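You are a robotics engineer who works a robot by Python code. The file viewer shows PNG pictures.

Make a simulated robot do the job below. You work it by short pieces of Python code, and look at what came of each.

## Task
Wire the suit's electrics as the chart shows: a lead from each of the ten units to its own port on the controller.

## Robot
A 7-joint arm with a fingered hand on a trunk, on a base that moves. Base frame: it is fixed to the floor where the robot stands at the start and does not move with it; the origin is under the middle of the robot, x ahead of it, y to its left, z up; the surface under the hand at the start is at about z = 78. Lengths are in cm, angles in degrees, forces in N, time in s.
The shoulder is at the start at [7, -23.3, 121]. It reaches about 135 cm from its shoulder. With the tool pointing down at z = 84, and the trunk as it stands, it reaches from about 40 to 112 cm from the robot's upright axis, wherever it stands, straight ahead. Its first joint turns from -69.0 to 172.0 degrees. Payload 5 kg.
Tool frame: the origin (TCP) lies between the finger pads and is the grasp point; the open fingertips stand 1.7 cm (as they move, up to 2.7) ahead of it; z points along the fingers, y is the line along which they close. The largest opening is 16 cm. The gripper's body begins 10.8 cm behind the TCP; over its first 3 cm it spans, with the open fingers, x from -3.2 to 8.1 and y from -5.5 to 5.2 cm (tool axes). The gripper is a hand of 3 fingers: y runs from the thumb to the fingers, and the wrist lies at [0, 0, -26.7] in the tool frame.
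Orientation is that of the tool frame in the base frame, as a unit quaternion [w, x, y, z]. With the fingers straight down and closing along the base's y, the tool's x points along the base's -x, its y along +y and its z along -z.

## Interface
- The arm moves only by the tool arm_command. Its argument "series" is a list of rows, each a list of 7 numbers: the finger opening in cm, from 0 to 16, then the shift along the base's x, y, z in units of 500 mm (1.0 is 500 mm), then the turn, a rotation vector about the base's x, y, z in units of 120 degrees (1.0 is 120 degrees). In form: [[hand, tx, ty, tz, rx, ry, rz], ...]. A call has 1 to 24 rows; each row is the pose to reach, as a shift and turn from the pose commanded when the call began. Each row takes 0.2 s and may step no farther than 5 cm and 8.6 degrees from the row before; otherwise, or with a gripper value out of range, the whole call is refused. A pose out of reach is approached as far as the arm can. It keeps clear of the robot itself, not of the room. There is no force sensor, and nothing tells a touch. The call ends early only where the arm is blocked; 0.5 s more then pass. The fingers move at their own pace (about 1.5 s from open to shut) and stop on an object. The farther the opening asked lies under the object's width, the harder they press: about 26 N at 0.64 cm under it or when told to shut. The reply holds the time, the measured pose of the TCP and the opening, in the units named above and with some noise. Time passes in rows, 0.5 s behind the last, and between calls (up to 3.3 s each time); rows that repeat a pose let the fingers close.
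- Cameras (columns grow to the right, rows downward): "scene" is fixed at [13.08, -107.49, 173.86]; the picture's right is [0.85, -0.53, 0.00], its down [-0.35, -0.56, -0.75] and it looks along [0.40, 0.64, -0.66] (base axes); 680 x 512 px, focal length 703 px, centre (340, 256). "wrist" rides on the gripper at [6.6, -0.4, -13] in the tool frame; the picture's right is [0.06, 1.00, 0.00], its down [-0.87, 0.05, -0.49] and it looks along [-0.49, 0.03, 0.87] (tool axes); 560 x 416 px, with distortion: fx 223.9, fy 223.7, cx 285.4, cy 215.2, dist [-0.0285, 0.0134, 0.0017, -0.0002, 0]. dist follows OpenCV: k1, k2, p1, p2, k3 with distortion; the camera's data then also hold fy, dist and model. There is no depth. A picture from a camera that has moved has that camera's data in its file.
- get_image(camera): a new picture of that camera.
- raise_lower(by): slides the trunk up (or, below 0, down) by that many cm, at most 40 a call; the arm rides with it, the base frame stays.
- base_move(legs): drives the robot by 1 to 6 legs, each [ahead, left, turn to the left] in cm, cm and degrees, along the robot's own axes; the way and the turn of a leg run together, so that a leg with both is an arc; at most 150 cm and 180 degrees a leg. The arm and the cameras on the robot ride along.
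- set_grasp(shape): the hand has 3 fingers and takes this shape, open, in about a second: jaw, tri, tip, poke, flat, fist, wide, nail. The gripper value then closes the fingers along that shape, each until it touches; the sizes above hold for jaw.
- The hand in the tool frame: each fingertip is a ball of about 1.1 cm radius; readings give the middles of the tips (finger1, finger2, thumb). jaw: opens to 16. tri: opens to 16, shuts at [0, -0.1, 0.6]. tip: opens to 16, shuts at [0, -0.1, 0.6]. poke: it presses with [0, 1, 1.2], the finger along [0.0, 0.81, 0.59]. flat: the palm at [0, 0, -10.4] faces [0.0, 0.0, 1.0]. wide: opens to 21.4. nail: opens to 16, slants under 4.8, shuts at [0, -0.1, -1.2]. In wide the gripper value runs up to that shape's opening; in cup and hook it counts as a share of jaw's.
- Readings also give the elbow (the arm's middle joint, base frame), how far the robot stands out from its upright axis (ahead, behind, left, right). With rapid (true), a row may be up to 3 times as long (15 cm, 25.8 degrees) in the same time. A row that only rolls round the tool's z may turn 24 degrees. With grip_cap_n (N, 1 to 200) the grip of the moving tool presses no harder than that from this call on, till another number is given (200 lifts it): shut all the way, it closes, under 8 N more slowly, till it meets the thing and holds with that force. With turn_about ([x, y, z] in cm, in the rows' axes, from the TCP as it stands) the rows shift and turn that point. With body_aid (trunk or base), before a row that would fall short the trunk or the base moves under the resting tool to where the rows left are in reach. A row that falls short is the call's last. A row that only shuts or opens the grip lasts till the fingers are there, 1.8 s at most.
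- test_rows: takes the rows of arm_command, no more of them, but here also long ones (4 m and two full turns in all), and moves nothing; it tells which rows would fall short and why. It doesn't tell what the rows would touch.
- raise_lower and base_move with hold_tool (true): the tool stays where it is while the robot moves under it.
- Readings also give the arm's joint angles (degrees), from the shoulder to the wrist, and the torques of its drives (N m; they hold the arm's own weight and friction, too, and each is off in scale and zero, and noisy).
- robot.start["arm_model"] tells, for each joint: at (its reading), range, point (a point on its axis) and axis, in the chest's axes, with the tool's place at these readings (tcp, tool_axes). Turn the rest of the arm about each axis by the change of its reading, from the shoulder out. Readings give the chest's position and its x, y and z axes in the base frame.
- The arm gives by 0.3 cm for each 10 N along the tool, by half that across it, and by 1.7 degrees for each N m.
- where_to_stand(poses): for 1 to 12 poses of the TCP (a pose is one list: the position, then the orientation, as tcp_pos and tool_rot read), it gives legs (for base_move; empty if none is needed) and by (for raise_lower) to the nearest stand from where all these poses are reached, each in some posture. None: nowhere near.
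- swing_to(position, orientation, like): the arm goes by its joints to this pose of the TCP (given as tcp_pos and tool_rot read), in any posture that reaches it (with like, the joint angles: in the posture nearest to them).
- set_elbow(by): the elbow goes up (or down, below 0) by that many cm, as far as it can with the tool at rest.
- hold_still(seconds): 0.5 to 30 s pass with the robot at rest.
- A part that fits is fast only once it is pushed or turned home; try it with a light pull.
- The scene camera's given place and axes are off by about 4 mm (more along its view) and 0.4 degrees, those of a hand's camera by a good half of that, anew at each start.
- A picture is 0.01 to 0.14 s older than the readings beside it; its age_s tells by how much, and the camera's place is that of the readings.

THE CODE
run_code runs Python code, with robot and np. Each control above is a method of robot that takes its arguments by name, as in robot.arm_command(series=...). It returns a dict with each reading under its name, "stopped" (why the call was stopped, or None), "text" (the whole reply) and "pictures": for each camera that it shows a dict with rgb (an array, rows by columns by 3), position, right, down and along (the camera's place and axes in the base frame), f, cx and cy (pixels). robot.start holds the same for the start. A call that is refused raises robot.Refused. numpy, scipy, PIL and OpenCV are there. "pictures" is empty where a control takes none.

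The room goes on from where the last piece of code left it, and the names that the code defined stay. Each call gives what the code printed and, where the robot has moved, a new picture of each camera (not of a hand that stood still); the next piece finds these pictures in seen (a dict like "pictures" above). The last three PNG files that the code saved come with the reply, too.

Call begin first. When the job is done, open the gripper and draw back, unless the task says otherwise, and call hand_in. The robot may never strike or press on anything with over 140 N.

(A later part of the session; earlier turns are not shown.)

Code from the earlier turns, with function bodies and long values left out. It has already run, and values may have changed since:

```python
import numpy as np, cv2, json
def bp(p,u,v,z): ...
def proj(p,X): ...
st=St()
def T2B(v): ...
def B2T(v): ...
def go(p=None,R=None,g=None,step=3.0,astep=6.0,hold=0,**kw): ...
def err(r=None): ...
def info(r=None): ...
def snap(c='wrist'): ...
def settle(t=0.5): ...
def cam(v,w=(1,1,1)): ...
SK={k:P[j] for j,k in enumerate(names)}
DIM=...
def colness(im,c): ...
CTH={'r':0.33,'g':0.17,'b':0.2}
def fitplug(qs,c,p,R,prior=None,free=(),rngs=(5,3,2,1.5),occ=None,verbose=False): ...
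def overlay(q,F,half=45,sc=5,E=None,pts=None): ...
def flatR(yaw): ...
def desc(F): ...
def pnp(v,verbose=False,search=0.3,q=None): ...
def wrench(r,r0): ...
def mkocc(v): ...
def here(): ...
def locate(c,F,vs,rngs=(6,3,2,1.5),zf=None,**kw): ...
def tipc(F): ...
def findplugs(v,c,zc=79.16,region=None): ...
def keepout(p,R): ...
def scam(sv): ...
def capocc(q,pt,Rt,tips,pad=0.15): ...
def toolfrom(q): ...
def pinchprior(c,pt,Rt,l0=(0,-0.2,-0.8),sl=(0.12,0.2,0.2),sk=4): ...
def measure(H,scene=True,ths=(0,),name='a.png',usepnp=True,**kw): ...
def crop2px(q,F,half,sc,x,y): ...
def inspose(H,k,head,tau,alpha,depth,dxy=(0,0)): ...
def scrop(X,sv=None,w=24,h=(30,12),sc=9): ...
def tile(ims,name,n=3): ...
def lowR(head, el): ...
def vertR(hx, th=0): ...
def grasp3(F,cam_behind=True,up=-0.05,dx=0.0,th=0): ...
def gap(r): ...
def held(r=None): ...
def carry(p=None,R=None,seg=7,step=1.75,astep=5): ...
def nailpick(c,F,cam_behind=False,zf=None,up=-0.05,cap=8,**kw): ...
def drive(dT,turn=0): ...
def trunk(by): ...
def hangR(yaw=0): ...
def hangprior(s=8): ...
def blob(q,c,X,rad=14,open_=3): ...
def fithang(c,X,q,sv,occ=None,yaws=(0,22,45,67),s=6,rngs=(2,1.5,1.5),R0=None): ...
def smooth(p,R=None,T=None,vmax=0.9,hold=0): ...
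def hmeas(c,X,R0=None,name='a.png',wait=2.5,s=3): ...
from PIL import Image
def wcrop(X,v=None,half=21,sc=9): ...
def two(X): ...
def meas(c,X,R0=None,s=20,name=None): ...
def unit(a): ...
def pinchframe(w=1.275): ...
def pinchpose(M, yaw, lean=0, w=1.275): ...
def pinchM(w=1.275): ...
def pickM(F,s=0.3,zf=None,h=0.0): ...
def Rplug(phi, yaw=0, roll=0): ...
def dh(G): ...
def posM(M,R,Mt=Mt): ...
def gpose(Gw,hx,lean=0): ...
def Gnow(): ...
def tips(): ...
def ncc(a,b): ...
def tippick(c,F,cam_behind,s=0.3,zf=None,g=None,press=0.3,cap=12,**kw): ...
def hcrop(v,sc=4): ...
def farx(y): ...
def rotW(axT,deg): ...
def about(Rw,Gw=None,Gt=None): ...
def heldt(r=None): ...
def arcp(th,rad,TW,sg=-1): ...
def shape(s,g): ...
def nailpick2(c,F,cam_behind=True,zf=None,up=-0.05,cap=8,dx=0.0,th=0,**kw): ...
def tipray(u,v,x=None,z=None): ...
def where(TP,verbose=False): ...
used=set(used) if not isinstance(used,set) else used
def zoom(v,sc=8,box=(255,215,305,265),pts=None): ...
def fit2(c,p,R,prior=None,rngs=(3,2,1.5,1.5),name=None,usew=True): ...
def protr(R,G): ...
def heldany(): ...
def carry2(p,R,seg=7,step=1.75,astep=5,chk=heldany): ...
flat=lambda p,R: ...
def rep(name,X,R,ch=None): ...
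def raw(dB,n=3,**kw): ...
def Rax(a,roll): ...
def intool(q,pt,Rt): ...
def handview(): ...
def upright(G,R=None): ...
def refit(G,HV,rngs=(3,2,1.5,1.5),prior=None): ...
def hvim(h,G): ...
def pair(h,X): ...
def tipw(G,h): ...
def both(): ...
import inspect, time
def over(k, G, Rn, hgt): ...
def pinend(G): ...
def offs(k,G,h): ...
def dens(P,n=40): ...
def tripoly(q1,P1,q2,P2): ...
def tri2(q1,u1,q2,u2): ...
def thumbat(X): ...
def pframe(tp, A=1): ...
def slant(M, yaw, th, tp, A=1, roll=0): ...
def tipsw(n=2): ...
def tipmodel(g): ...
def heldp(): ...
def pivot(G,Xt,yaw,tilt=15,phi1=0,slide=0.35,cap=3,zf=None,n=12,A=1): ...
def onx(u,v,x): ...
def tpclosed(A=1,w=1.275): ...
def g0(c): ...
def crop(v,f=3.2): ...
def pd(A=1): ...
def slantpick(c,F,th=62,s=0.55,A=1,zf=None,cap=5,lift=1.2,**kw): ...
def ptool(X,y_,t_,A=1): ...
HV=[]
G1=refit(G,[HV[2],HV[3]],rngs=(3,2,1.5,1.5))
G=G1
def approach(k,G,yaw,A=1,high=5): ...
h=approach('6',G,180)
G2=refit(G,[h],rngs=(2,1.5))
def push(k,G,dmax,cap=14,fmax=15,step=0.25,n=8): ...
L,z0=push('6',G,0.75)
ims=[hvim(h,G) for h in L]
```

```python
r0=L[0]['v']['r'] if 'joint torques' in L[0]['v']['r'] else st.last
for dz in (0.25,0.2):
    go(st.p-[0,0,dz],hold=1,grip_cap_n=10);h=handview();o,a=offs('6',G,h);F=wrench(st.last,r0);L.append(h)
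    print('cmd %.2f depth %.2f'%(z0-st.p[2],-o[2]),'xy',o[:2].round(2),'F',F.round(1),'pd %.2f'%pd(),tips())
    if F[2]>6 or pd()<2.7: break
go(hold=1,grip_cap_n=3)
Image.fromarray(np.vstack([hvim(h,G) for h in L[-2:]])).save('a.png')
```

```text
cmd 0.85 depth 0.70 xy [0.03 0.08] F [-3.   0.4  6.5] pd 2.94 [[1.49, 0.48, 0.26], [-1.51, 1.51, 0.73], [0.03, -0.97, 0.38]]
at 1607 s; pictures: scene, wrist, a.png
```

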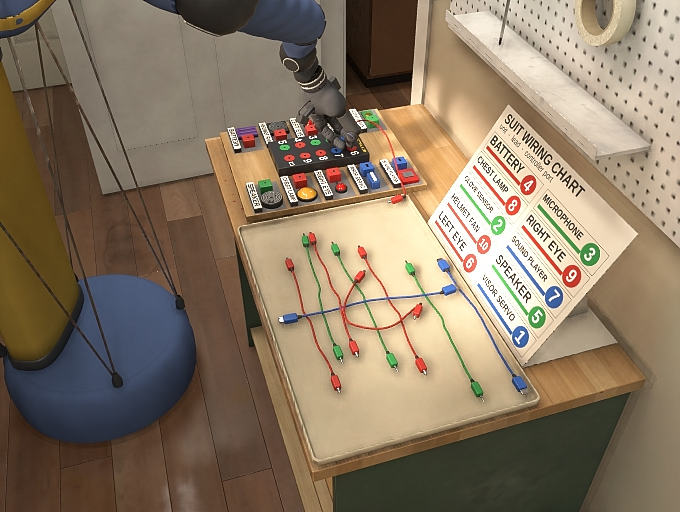

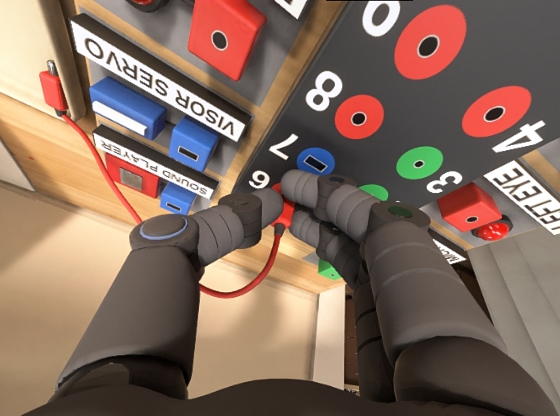

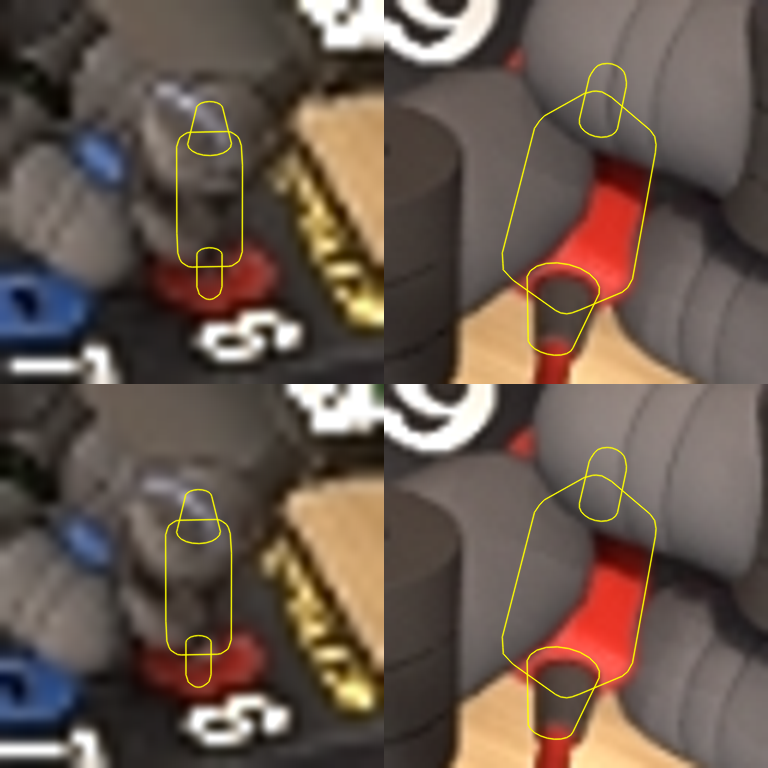

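```python
def standM(k,c,depth,s=0.5): return SK[k]+[0,0,DIM[c]['lp']-depth+DIM[c]['L']/2+s]
h=L[-1];bias=h['pt']-st.p;bias[2]=0;print(bias)
go(st.p+[0,0,0.15],g=1.5,hold=2);L2=[handview()]
M=standM('6','r',0.6)-bias;p,R=slant(M,180,-4,tipmodel(1.5));go(p,R,step=0.4,astep=5,hold=1);L2.append(handview())
def Gstand(k,c,depth,h,yaw):
    Rw=vertR(yaw+90);pw=SK[k]+[0,0,DIM[c]['lp']-depth+DIM[c]['L']/2]
    return {'c':c,'p':h['Rt'].T@(pw-h['pt']),'R':h['Rt'].T@Rw}
Image.fromarray(np.vstack([hvim(h,Gstand('6','r',0.6,h,180)) for h in L2])).save('a.png')
```

```text
[0.013 0.07  0.   ]
at 1611 s; pictures: scene, wrist, a.png
```

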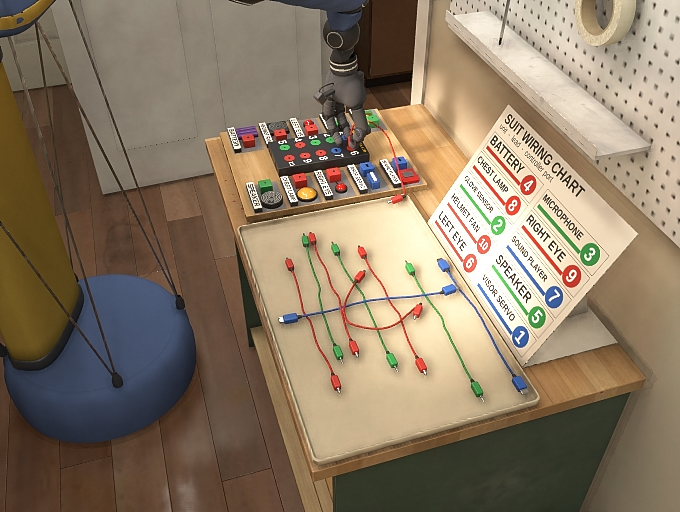

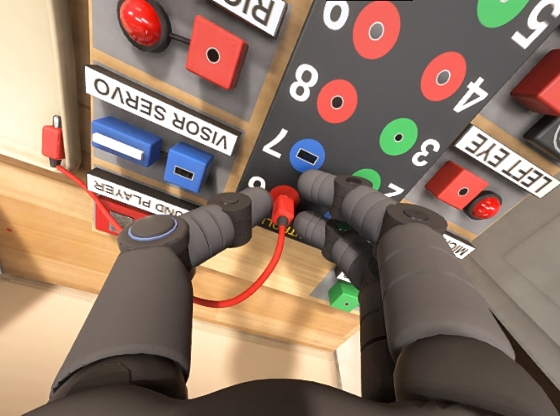

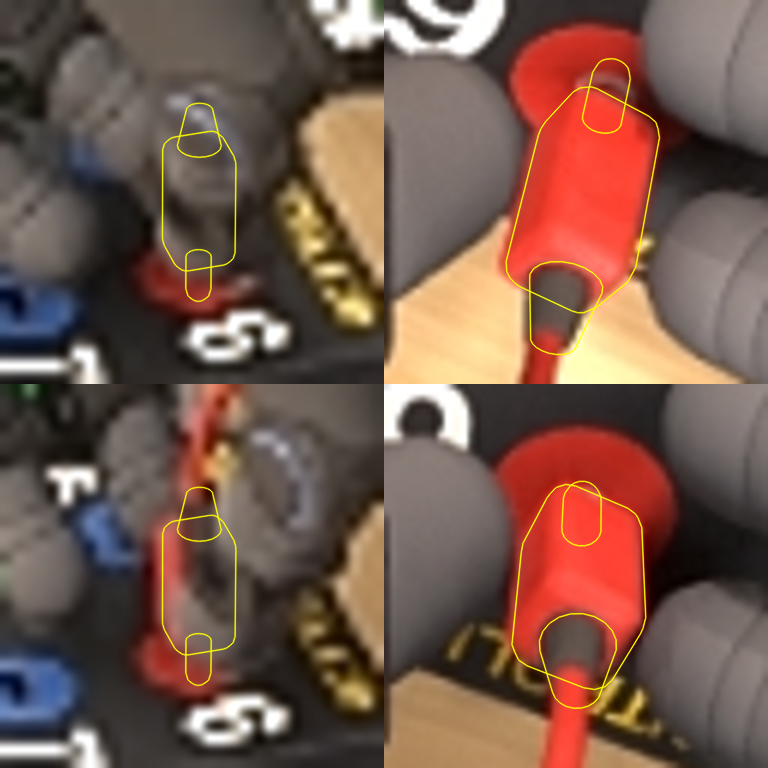

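```python
def seatfit(k,c,h,yaw,d0=None):
    D=DIM[c];d0=D['lp'] if d0 is None else d0
    pr=lambda p,R:np.r_[(p+R[:,2]*(D['L']/2)-SK[k])[:2]/0.02,R[:2,2]/0.02]
    q=dict(h['q']);q.pop('f32',None)
    F=fitplug([q],c,SK[k]+[0,0,D['lp']-d0+D['L']/2],vertR(yaw+90),prior=pr,rngs=(3,2,1.5,1.5),occ=[mkocc(h['v'])])
    gp=F['p'][2]-D['L']/2-SK[k][2];print('gap %.2f'%gp,'n',F['n'],'mad %.2f'%F['mad'],'sd',F['sd'][2].round(2));return gp,overlay(q,F,32,6)
def home(k,c,yaw,bias,depth,lean=-4,A=1,cap=18,s=0.5,fmax=15):
    p,R=slant(standM(k,c,depth,s)-bias,yaw,lean,tpclosed(A,DIM[c]['w']),A);go(p,R,g=0,hold=3,grip_cap_n=cap);h=handview();r0=st.last;z0=st.p[2];zm=h['pt'][2];print(tips(),'%.2f'%pd(A))
    for i in range(7):
        go(st.p-[0,0,0.25],hold=1);h=handview();F=wrench(st.last,r0);dm=zm-h['pt'][2];dc=z0-st.p[2];print('cmd %.2f moved %.2f'%(dc,dm),'F',F.round(1),'pd %.2f'%pd(A))
        if F[2]>fmax or dc-dm>0.62: break
    go(st.p+[0,0,max(0,dc-dm-0.08)],hold=1);go(g=g0(c)+0.8,hold=2);return handview()
gp,im0=seatfit('6','r',L2[-1],180,0.7)
h=home('6','r',180,bias,0.7);gp,im=seatfit('6','r',h,180);Image.fromarray(np.hstack([im0,im])).save('a.png')
```

```text
gap 0.33 n [38] mad 0.12 sd 0.07
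[[1.52, 0.13, 0.12], [-1.49, 1.41, 0.75], [0.04, -1.14, 0.33]] 3.00
cmd 0.25 moved 0.05 F [ 0.1 -0.1  5.2] pd 3.18
cmd 0.50 moved 0.10 F [ 1.1 -0.4  7.5] pd 3.18
cmd 0.75 moved 0.21 F [-0.2 -0.8 11.1] pd 3.18
cmd 1.00 moved 0.52 F [ 0.4 -0.9  8.7] pd 3.07
cmd 1.25 moved 0.58 F [ 2.1 -2.1 10.7] pd 3.07
gap 0.11 n [44] mad 0.17 sd 0.08
at 1621 s; pictures: scene, wrist, a.png
```

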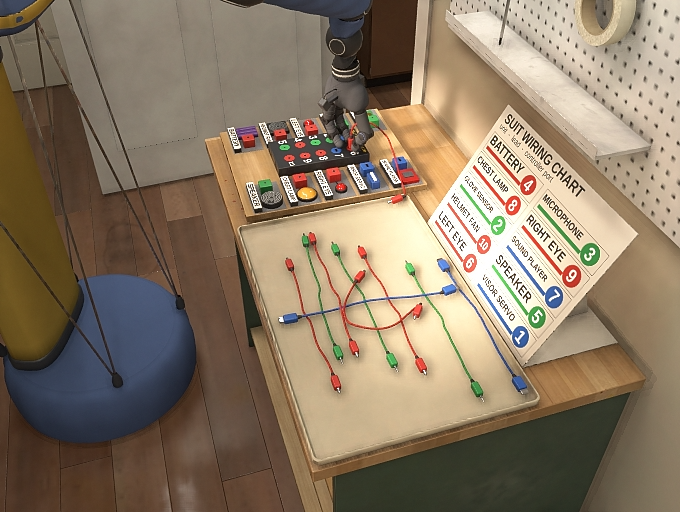

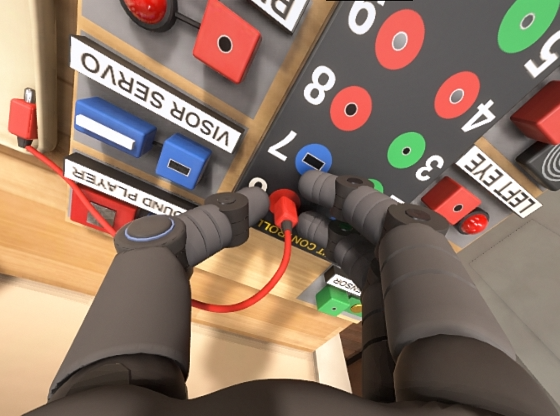

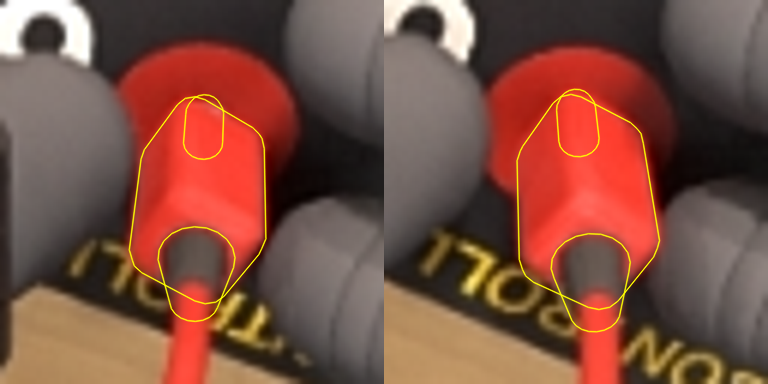

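```python
used.add('6')
go(g=3,hold=1);go(st.p+T2B([-1.5,0,2]),step=1);go(st.p+T2B([-2,0,2]),step=1.5)
p,R=slant(SK['6']+T2B([-1.5,0,5.5]),175,-40,tipmodel(1));go(p,R,g=3,hold=1);h=handview()
gp,im=seatfit('6','r',h,200)
u=proj(h['q'],SK['6']+[0,0,1.3]).astype(int);Image.fromarray(np.hstack([im,cv2.resize(h['q']['rgb'][u[1]-32:u[1]+32,u[0]-32:u[0]+32],None,fx=6,fy=6,interpolation=cv2.INTER_CUBIC)])).save('a.png')
```

```text
gap 0.05 n [71] mad 0.14 sd 0.04
at 1626 s; pictures: scene, wrist, a.png
```

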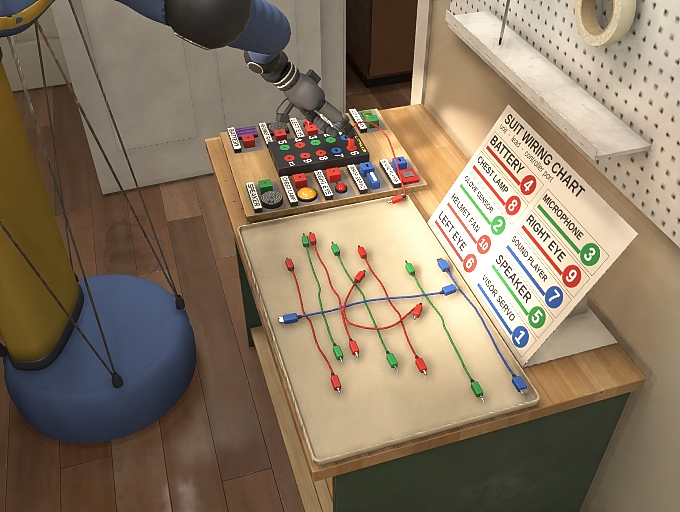

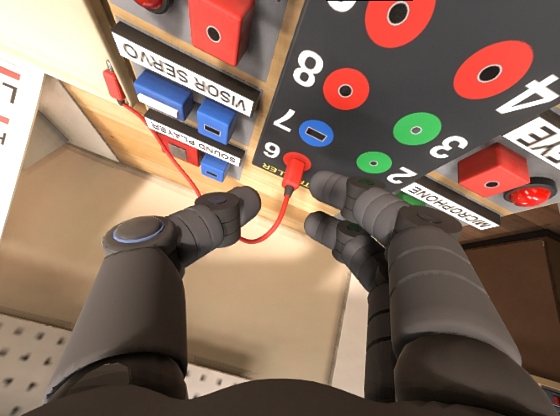

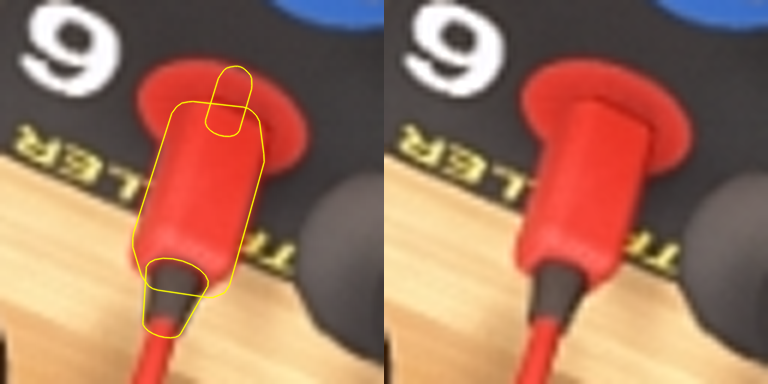

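```python
p,R=gpose(T2B([78,28,95]),170);go(p,R,g=6);p,R=gpose(T2B([87,11,88]),95);go(p,R,hold=1);h=handview();v=h['v']
print(findplugs(v,'r',79.15,(87,17,5)))
sv=scam(snap('scene'))
F=fitplug([h['q'],sv],'r',T2B([87.6,17.6,79.2]),flatR(185),rngs=(6,4,3,2,1.5),occ=[mkocc(v),None]);print(desc(F))
Image.fromarray(np.hstack([overlay(h['q'],F,50,6),overlay(sv,F,25,12)])).save('a.png')
```

```text
[(array([89.425, 17.941]), np.float64(-177.33704326878728))]
c [88.955 17.94  79.182] yaw -177.4 pitch -12.9 roll -14.1 n [57, 44] mad 0.06
at 1632 s; pictures: scene, wrist, a.png
```

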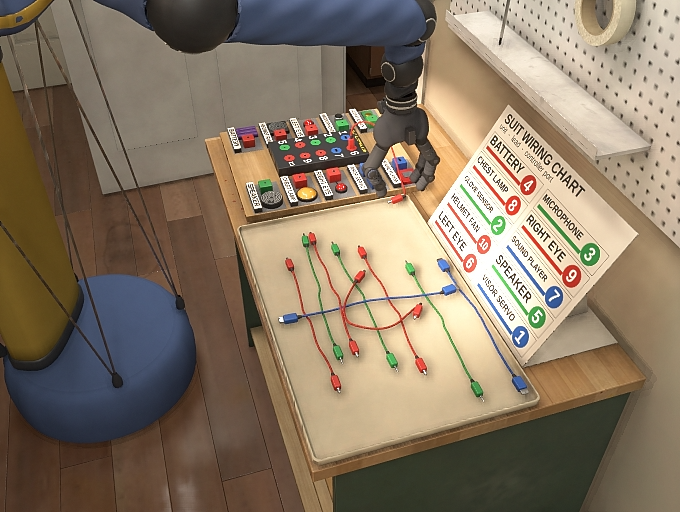

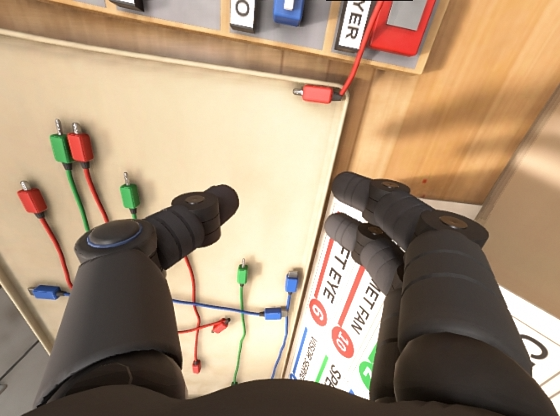

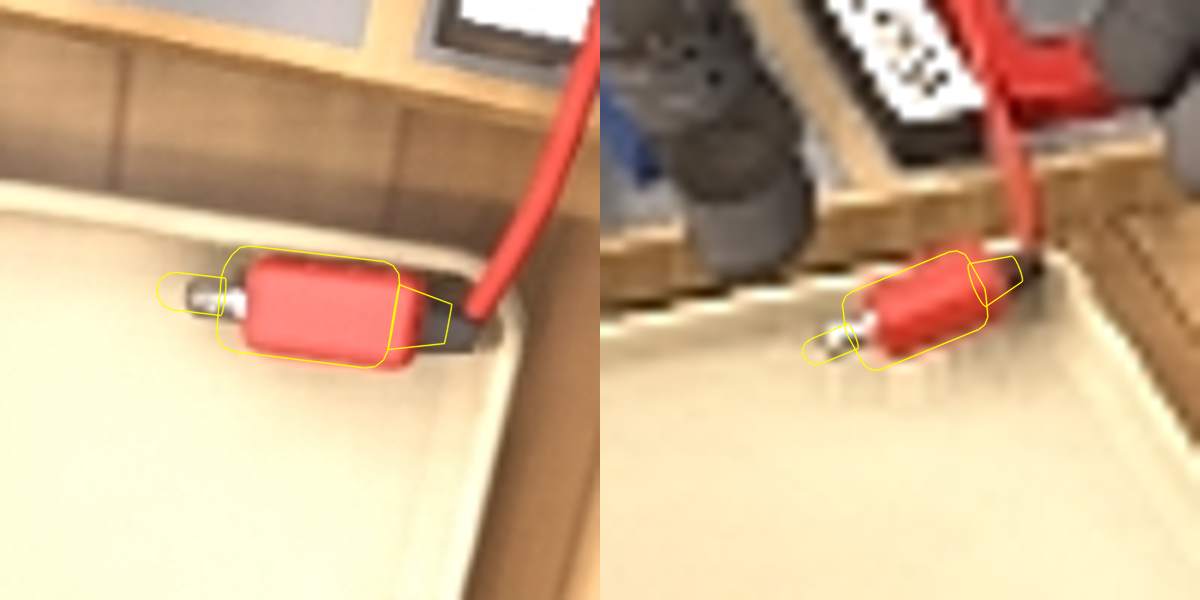

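```python
vs=[]
for X,hx in (([87,18,90],95),([96,20,90],120)):
    p,R=gpose(T2B(X),hx)
    if keepout(p,R): p,R=gpose(T2B(X)-T2B([3,0,0]),hx,0);print('moved',keepout(p,R))
    go(p,R,hold=1);vs.append(handview())
Image.fromarray(np.hstack([vs[0]['q']['rgb'],vs[1]['q']['rgb']])).save('a.png')
```

```text
moved None
at 1635 s; pictures: scene, wrist, a.png
```

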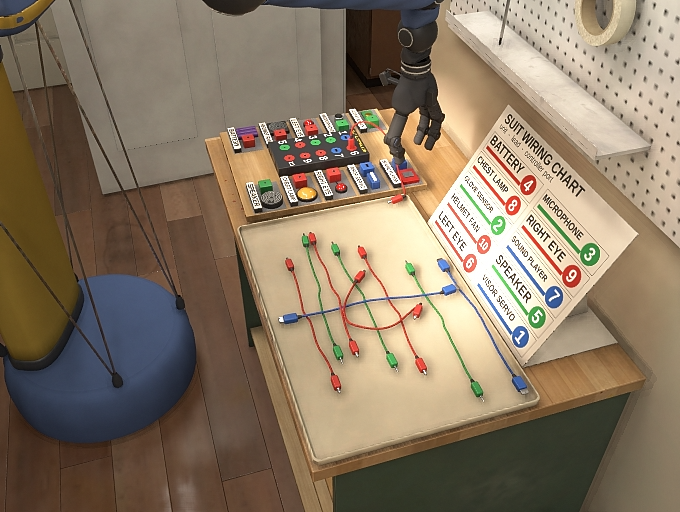

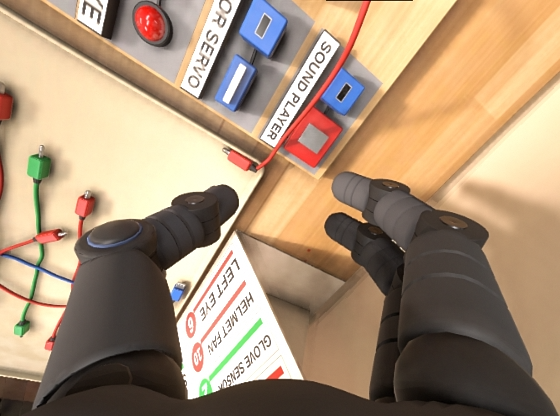

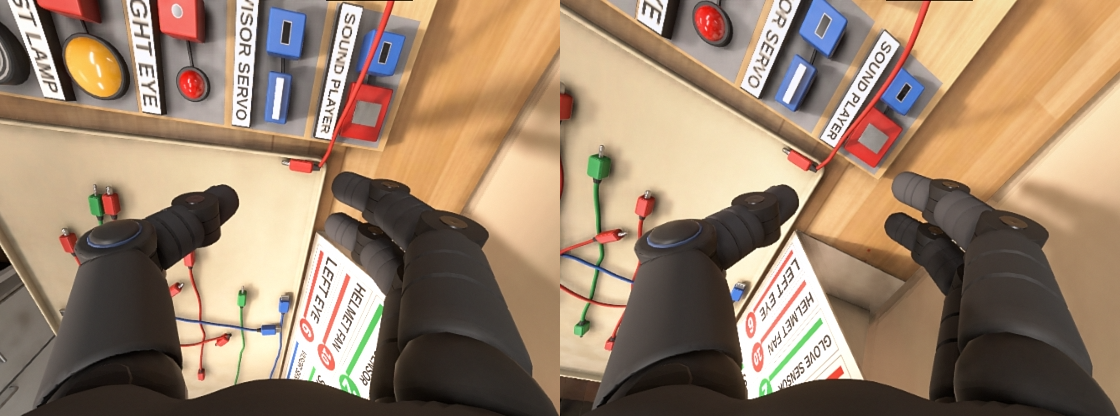

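```python
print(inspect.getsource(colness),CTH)
from scipy.ndimage import map_coordinates,gaussian_filter
def cordmap(q,c,rpx):
    m=colness(q['rgb'],c).astype(np.float32);m=np.clip(m/ (2.2*CTH[c]),0,1)
    k=int(rpx*2+3)|1;op=cv2.morphologyEx(m,cv2.MORPH_OPEN,cv2.getStructuringElement(cv2.MORPH_ELLIPSE,(k+2,k+2)))
    return gaussian_filter(m-0.6*op,0.9)
def trace(qs,c,X0,d0,L=12,step=0.7,beam=120,seed=0):
    rs=np.random.RandomState(seed);ms=[cordmap(q,c,0.2*q['f']/np.linalg.norm(q['position']-X0)) for q in qs]
    P=X0+rs.randn(beam,1,3)*0.12;D=np.tile(unit(d0),(beam,1));S=np.zeros(beam)
    for i in range(int(L/step)):
        K=40;sg=0.8 if i<1 else 0.22;nd=np.repeat(D,K,0)+rs.randn(len(D)*K,3)*sg;nd/=np.linalg.norm(nd,axis=1)[:,None]
        X=np.repeat(P[:,-1],K,0)+nd*step;sc=np.repeat(S,K)-(0.1 if i<1 else 1.2)*((nd-np.repeat(D,K,0))**2).sum(1)
        for q,m in zip(qs,ms):
            u=proj(q,X);sc+=map_coordinates(m,[u[:,1],u[:,0]],order=1,cval=0.25)
        sc-=5*np.maximum(0,78.1-X[:,2])
        o=np.argsort(-sc);key=np.round(X[o]/0.08).astype(int);_,ix=np.unique(key,axis=0,return_index=True);o=o[np.sort(ix)][:beam]
        P=np.concatenate([P[o//K],X[o][:,None]],1);D=nd[o];S=sc[o]
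    return P[0]
def drawpts(q,P,f=1):
    im=cv2.resize(q['rgb'],None,fx=f,fy=f,interpolation=cv2.INTER_CUBIC) if f!=1 else q['rgb'].copy()
    for u in proj(q,P): cv2.circle(im,(int((u[0]+.5)*f),int((u[1]+.5)*f)),1,(0,255,255),-1)
    return im
qs=[h['q'],vs[0]['q'],vs[1]['q']]
P=trace(qs,'r',T2B([91.3,18.05,79.5]),T2B([0.2,1,0.5]),L=14);print(np.array([B2T(x) for x in P]).round(2))
Image.fromarray(np.hstack([drawpts(q,P,2)[:420,480:860] for q in qs])).save('a.png')
```

```text
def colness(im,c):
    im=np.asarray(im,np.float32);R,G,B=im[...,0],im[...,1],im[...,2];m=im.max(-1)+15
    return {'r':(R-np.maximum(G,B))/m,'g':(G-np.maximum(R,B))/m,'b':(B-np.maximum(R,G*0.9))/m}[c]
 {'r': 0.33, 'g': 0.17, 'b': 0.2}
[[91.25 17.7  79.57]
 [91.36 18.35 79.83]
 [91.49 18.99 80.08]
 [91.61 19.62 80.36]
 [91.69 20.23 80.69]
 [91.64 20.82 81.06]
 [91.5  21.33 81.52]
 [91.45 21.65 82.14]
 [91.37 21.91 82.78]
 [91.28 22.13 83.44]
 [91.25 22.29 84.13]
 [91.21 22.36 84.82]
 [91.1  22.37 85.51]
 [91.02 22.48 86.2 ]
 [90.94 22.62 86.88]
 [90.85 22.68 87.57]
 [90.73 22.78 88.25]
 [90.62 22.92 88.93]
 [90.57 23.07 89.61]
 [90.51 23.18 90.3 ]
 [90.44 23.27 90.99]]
at 1635 s; pictures: a.png
```

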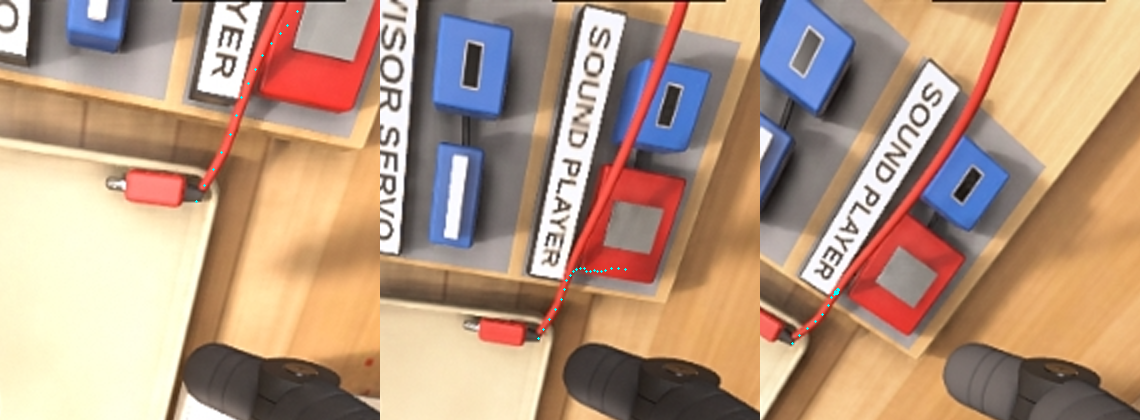

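```python
Pc=tripoly(vs[0]['q'],[(328,155),(335,135),(343,118),(350,103),(363,75),(376,45),(388,5)],vs[1]['q'],[(262,164),(275,149),(290,128),(315,100),(335,73),(355,38),(367,5)])
```

```text
(328, 155) [91.24 19.93 82.05] e 0.02
(335, 135) [91.48 21.81 81.96] e 0.05
(343, 118) [91.39 23.48 83.43] e 0.00
(350, 103) [91.46 24.68 84.05] e 0.00
(363, 75) [91.7  26.63 84.68] e 0.01
(376, 45) [91.62 28.25 85.88] e 0.03
(388, 5) [91.45 30.11 86.5 ] e 0.06
at 1635 s; pictures: none, as the robot has not moved
```

```python
p,R=gpose(T2B([79,22,89.5]),100);go(st.p+[0,0,2]);go(p,R,hold=1);h2=handview()
def trace(qs,c,X0,d0,L=12,step=0.7,beam=200,seed=0):
    rs=np.random.RandomState(seed);ms=[cordmap(q,c,0.2*q['f']/np.linalg.norm(q['position']-X0)) for q in qs]
    P=X0+rs.randn(beam,1,3)*0.12;D=np.tile(unit(d0),(beam,1));S=np.zeros(beam)
    for i in range(int(L/step)):
        K=40;sg=0.8 if i<1 else 0.22;nd=np.repeat(D,K,0)+rs.randn(len(D)*K,3)*sg;nd/=np.linalg.norm(nd,axis=1)[:,None]
        X=np.repeat(P[:,-1],K,0)+nd*step;sc=np.repeat(S,K)-(0.1 if i<1 else 1.5)*((nd-np.repeat(D,K,0))**2).sum(1)
        for q,m in zip(qs,ms):
            u=proj(q,X);vr=X-q['position'];vr/=np.linalg.norm(vr,axis=1)[:,None];w=np.sqrt(np.maximum(0,1-(vr*nd).sum(1)**2))
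            sc+=map_coordinates(m,[u[:,1],u[:,0]],order=1,cval=0.3)*(0.4+0.6*w)
        sc-=5*np.maximum(0,78.1-X[:,2])
        o=np.argsort(-sc);key=np.round(X[o]/0.1).astype(int);_,ix=np.unique(key,axis=0,return_index=True);o=o[np.sort(ix)][:beam]
        P=np.concatenate([P[o//K],X[o][:,None]],1);D=nd[o];S=sc[o]
    return P[0]
qs=[h2['q'],vs[0]['q'],vs[1]['q'],scam(snap('scene'))]
P=trace(qs,'r',T2B([91.3,18.05,79.5]),T2B([0.2,1,0.5]),L=20);print(np.array([B2T(x) for x in P]).round(2)[::2])
Image.fromarray(np.hstack([drawpts(q,P,2)[:420,660:1040] if i==0 else drawpts(q,P,2)[:420,480:860] for i,q in enumerate(qs[:3])])).save('a.png')
```

```text
[[91.29 18.09 79.77]
 [91.54 19.39 80.24]
 [91.7  20.7  80.68]
 [91.76 22.03 81.11]
 [91.97 23.35 81.53]
 [92.17 24.65 81.98]
 [92.23 25.96 82.46]
 [92.01 26.94 83.41]
 [91.8  27.58 84.63]
 [91.64 28.51 85.66]
 [91.46 29.54 86.59]
 [91.15 30.52 87.54]
 [90.67 31.63 88.23]
 [90.05 32.78 88.73]
 [89.32 33.89 89.18]]
at 1638 s; pictures: scene, wrist, a.png
```

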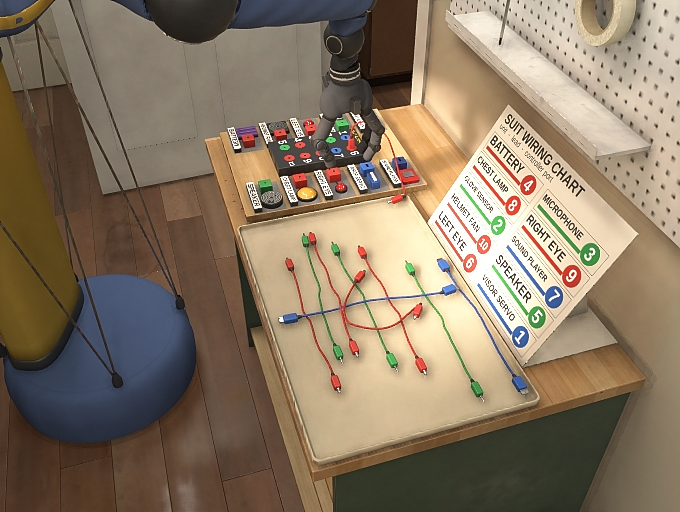

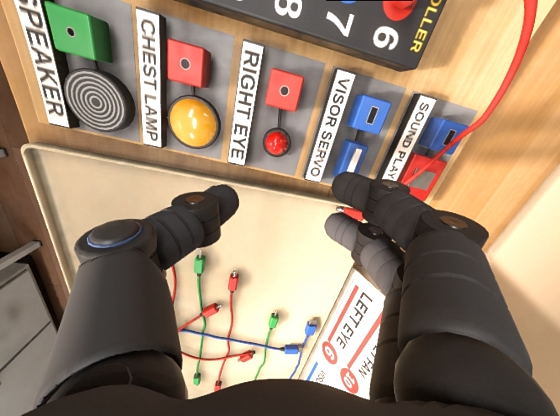

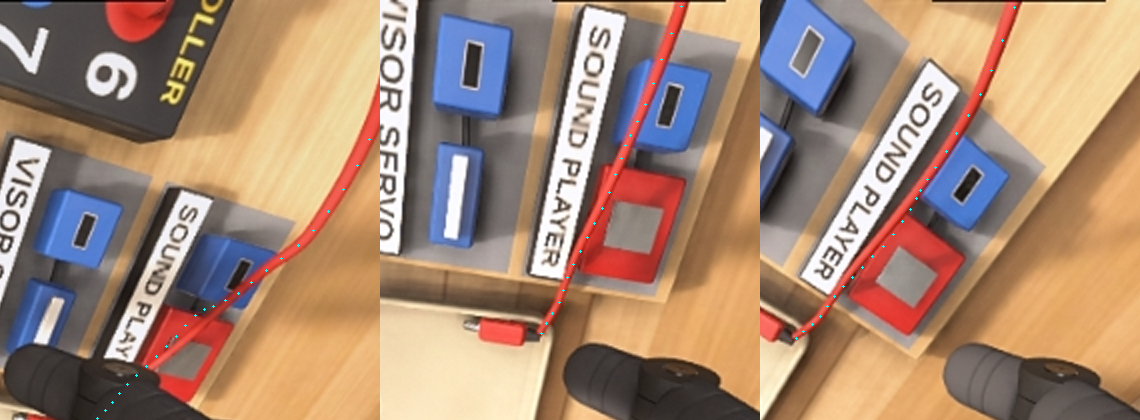

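```python
go(st.p+[0,0,4],g=2.6);p,R=gpose(T2B([80,18,94]),185);go(p,R);p,R=gpose(T2B([88,20,92]),265);go(p,R);p,R=gpose(T2B([91.7,24.6,88]),268);go(p,R);p,R=gpose(T2B([91.7,24.6,85.5]),268);go(p,R,hold=1);L=[here()];r0=st.last
go(st.p-[0,0,2.2],step=0.7);go(st.p-[0,0,0.7],step=0.35,hold=1);print(wrench(st.last,r0).round(1),err());L.append(here())
Image.fromarray(np.hstack([cv2.resize(v['rgb'][90:330,180:400],None,fx=2.5,fy=2.5,interpolation=cv2.INTER_CUBIC) for v in L])).save('a.png')
```

```text
[ 0.2 -0.1  2.4] (array([-0.077,  0.011,  0.087]), array([-0.115, -0.288,  0.137]))
at 1651 s; pictures: scene, wrist, a.png
```

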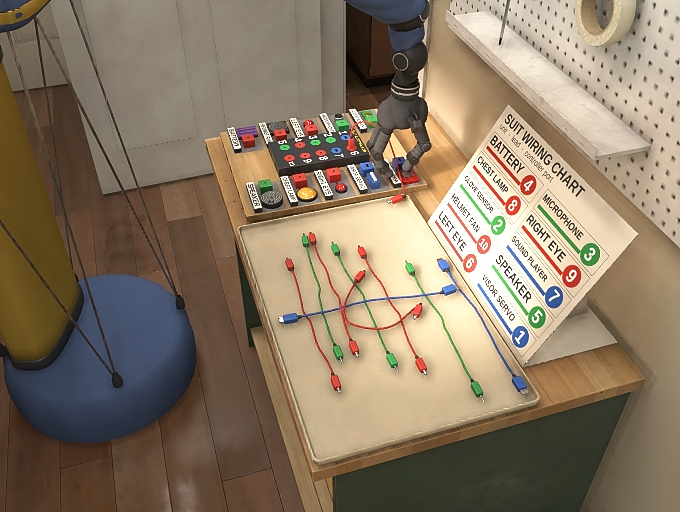

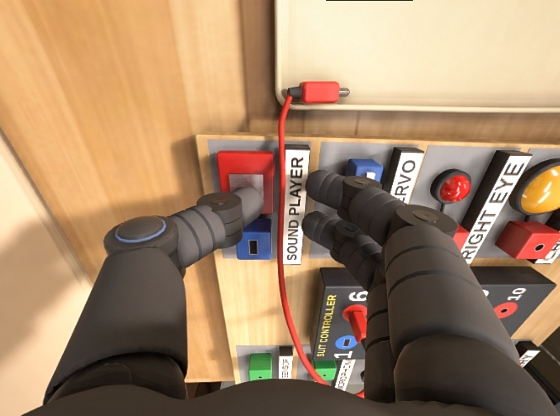

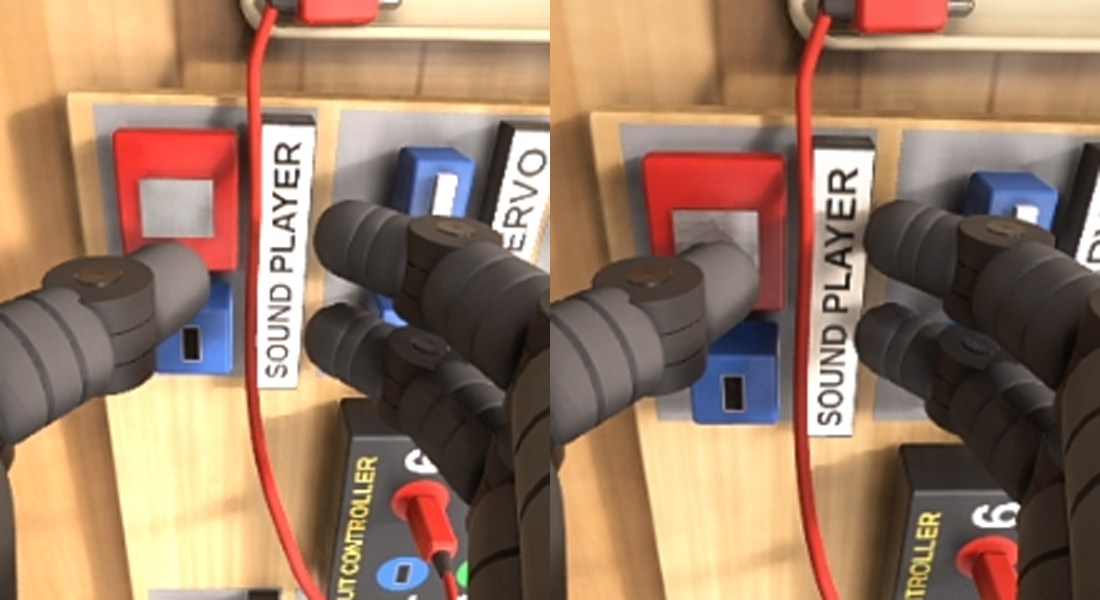

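```python
go(st.p+[0,0,0.1],g=0,hold=4,grip_cap_n=3);L=[here()];print(tips())
go(st.p+T2B([0,-0.5,3]),step=0.7);L.append(here())
go(st.p+T2B([-1.5,0.5,4]),step=0.8);L.append(here())
Image.fromarray(np.hstack([cv2.resize(v['rgb'][60:330,180:400],None,fx=2,fy=2,interpolation=cv2.INTER_CUBIC) for v in L])).save('a.png')
```

```text
[[1.5, 0.59, 0.91], [-1.53, 0.59, 0.6], [-0.01, -0.98, 0.63]]
at 1657 s; pictures: scene, wrist, a.png
```

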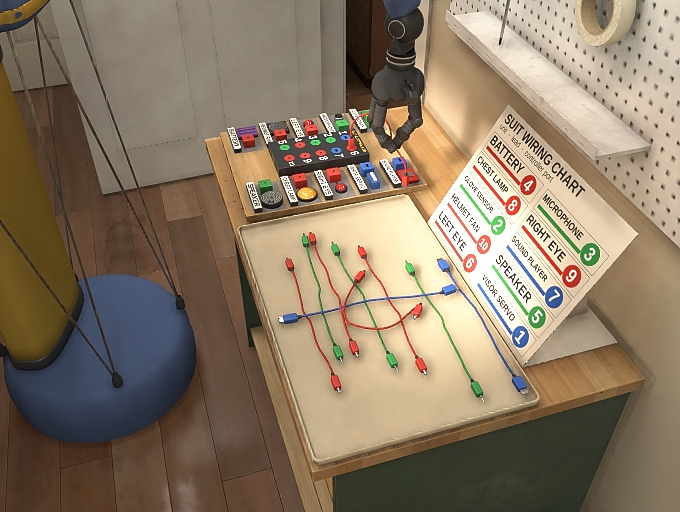

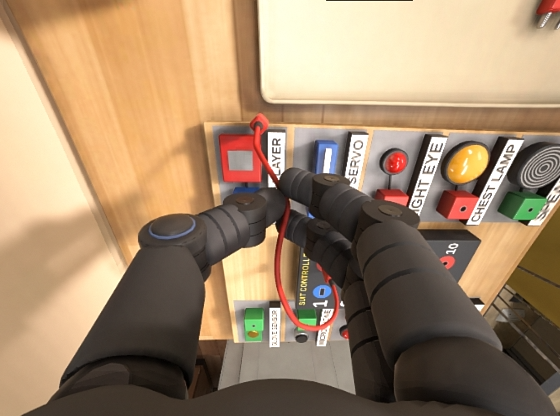

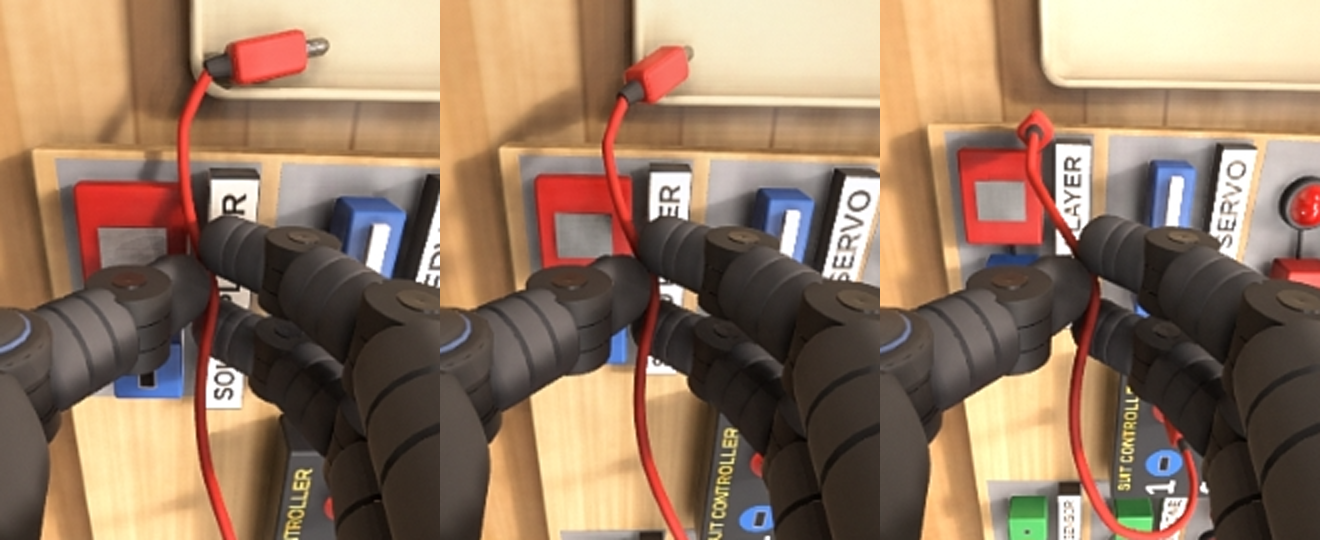

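```python
for X,hx in (([88,25,94.5],262),([80,28,95],200),([75,33,95],135),([74,37,94],88)):
    p,R=gpose(T2B(X),hx);go(p,R,step=1.2,astep=5)
settle(2);h=handview();sv=scam(snap('scene'))
```

```text
at 1671 s; pictures: scene, wrist
```

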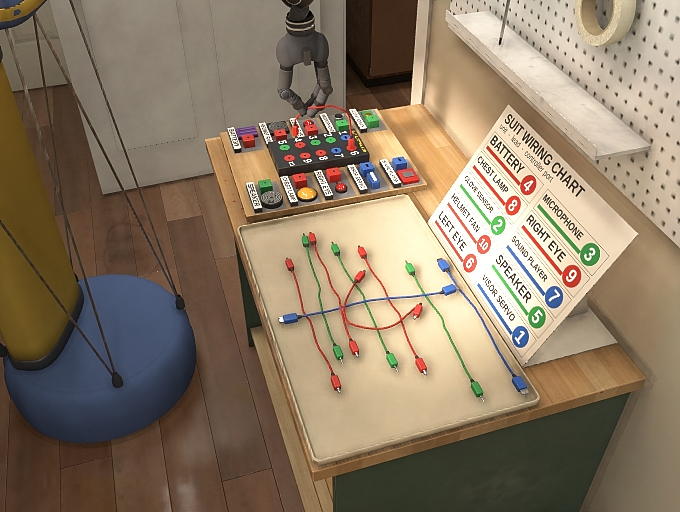

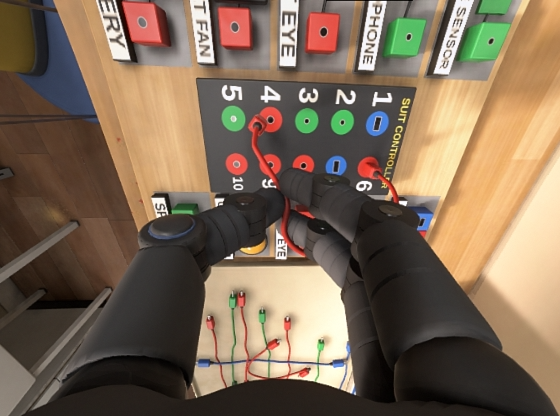

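```python
X,e=tri2(h['q'],(257,123),sv,(294,131));print(B2T(X),e)
Fh=fithang('r',X,h['q'],sv,s=15,rngs=(4,3,2,1.5))
tipT=B2T(tipc(Fh));d=np.array([71.2,42.6,82.9])-tipT;print(d)
go(st.p+T2B([d[0],d[1],d[2]+1]),step=0.8);settle(1.5);go(st.p+[0,0,-1],step=0.4);L=[here()];G0_=B2T(Gnow());print(G0_)
for dy,z in ((-1.2,G0_[2]-0.9),(-3,G0_[2]-2.6),(-4.6,G0_[2]-4.6),(-5.6,85.2)):
    p,R=gpose(T2B([G0_[0]+0.1*dy,G0_[1]+dy,z]),88);go(p,R,step=0.6);L.append(here())
Image.fromarray(np.hstack([cv2.resize(v['rgb'][20:260,200:350],None,fx=2,fy=2,interpolation=cv2.INTER_CUBIC) for v in L])).save('a.png')
```

```text
[71.8   41.156 86.368] 0.14612296397426924
hang c [71.927 41.057 86.682] tip [71.871 41.125 84.657] axis [-0.028  0.033 -0.999] yaw 50 [51, 42] mad 0.16
[-0.671  1.475 -1.757]
[73.329 38.475 92.243]
at 1683 s; pictures: scene, wrist, a.png
```

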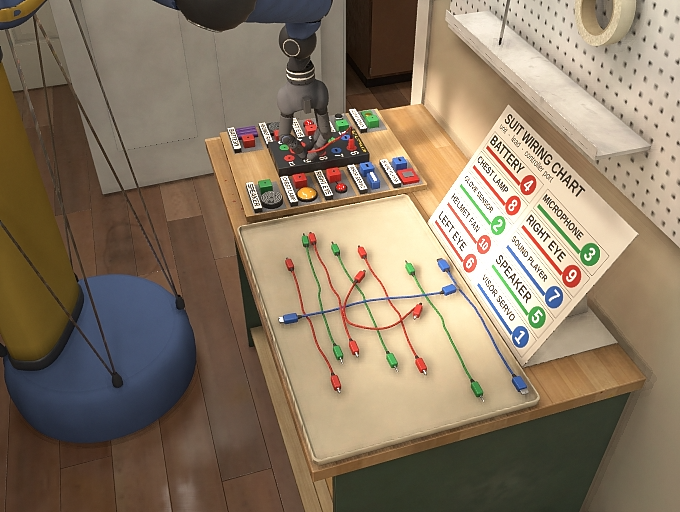

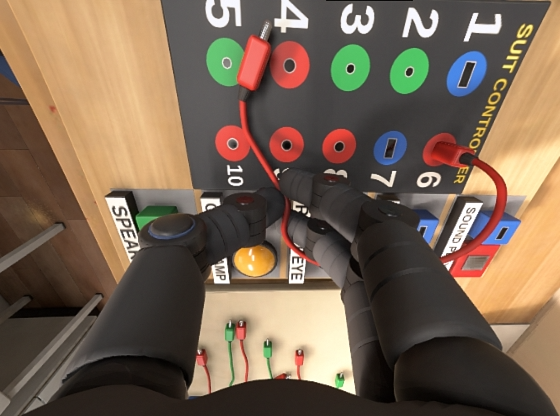

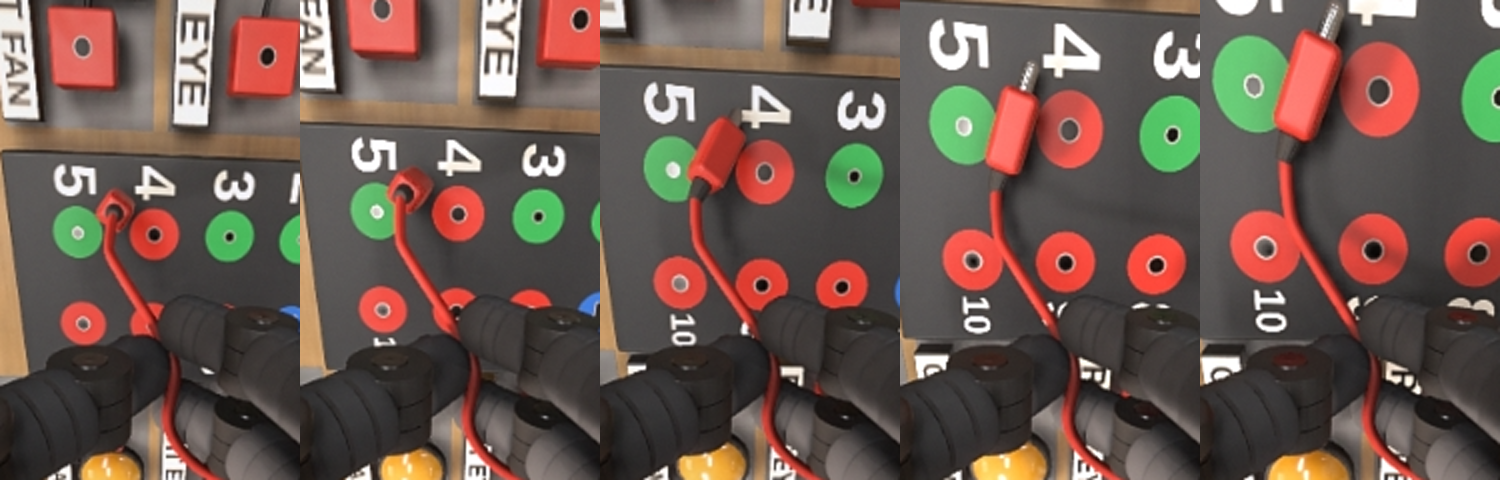

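```python
ZC=82.5
go(st.p-[0,0,1.2],step=0.6);go(g=3,hold=3,grip_cap_n=10);go(st.p+[0,0,5],step=1);p,R=gpose(T2B([71,36,89.5]),88);go(p,R,g=3,hold=1);v=here()
F=locate('r',{'p':T2B([70.7,41,83.14]),'R':flatR(75)},[v],rngs=(6,4,3,2,1.5),zf=ZC);Image.fromarray(overlay(cam(v),F,40,8)).save('a.png')
```

```text
c [70.7   41.    83.138] yaw 75.0 pitch 0.0 roll 0.0 n [0] mad 9.00
at 1688 s; pictures: scene, wrist, a.png
```

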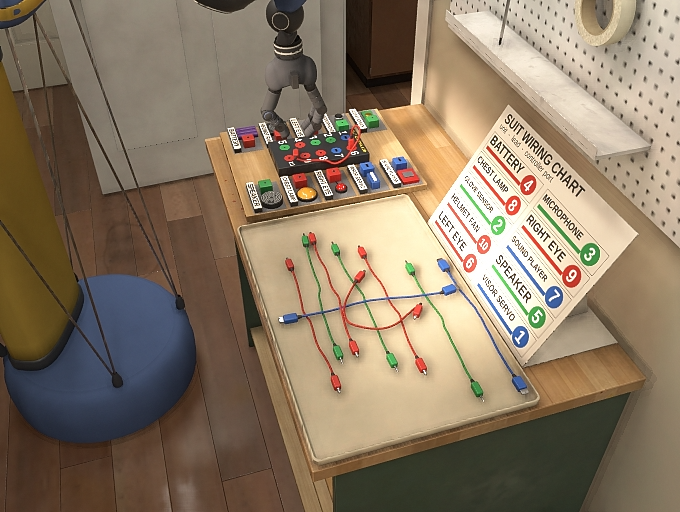

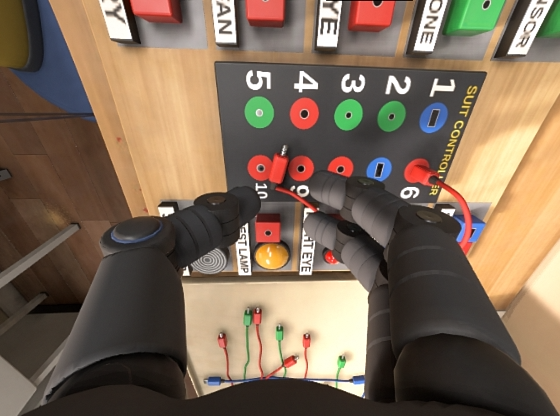

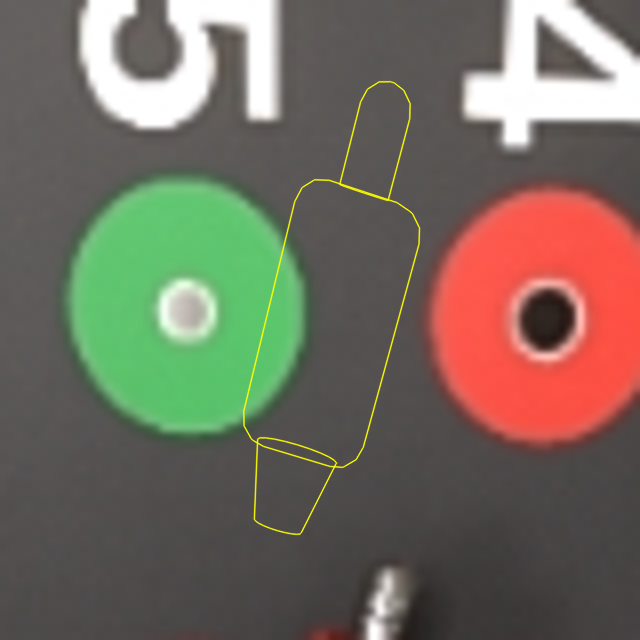

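```python
q=pnp(v)[0];X=bp(q,280,170,83.2);print(B2T(X))
F=locate('r',{'p':X,'R':flatR(76)},[v],rngs=(4,3,2,1.5),zf=ZC);Image.fromarray(overlay(cam(v),F,40,8)).save('a.png')
```

```text
[70.974 36.294 83.2  ]
c [70.857 36.446 83.125] yaw 76.2 pitch -0.2 roll -0.0 n [63] mad 0.03
at 1688 s; pictures: a.png
```

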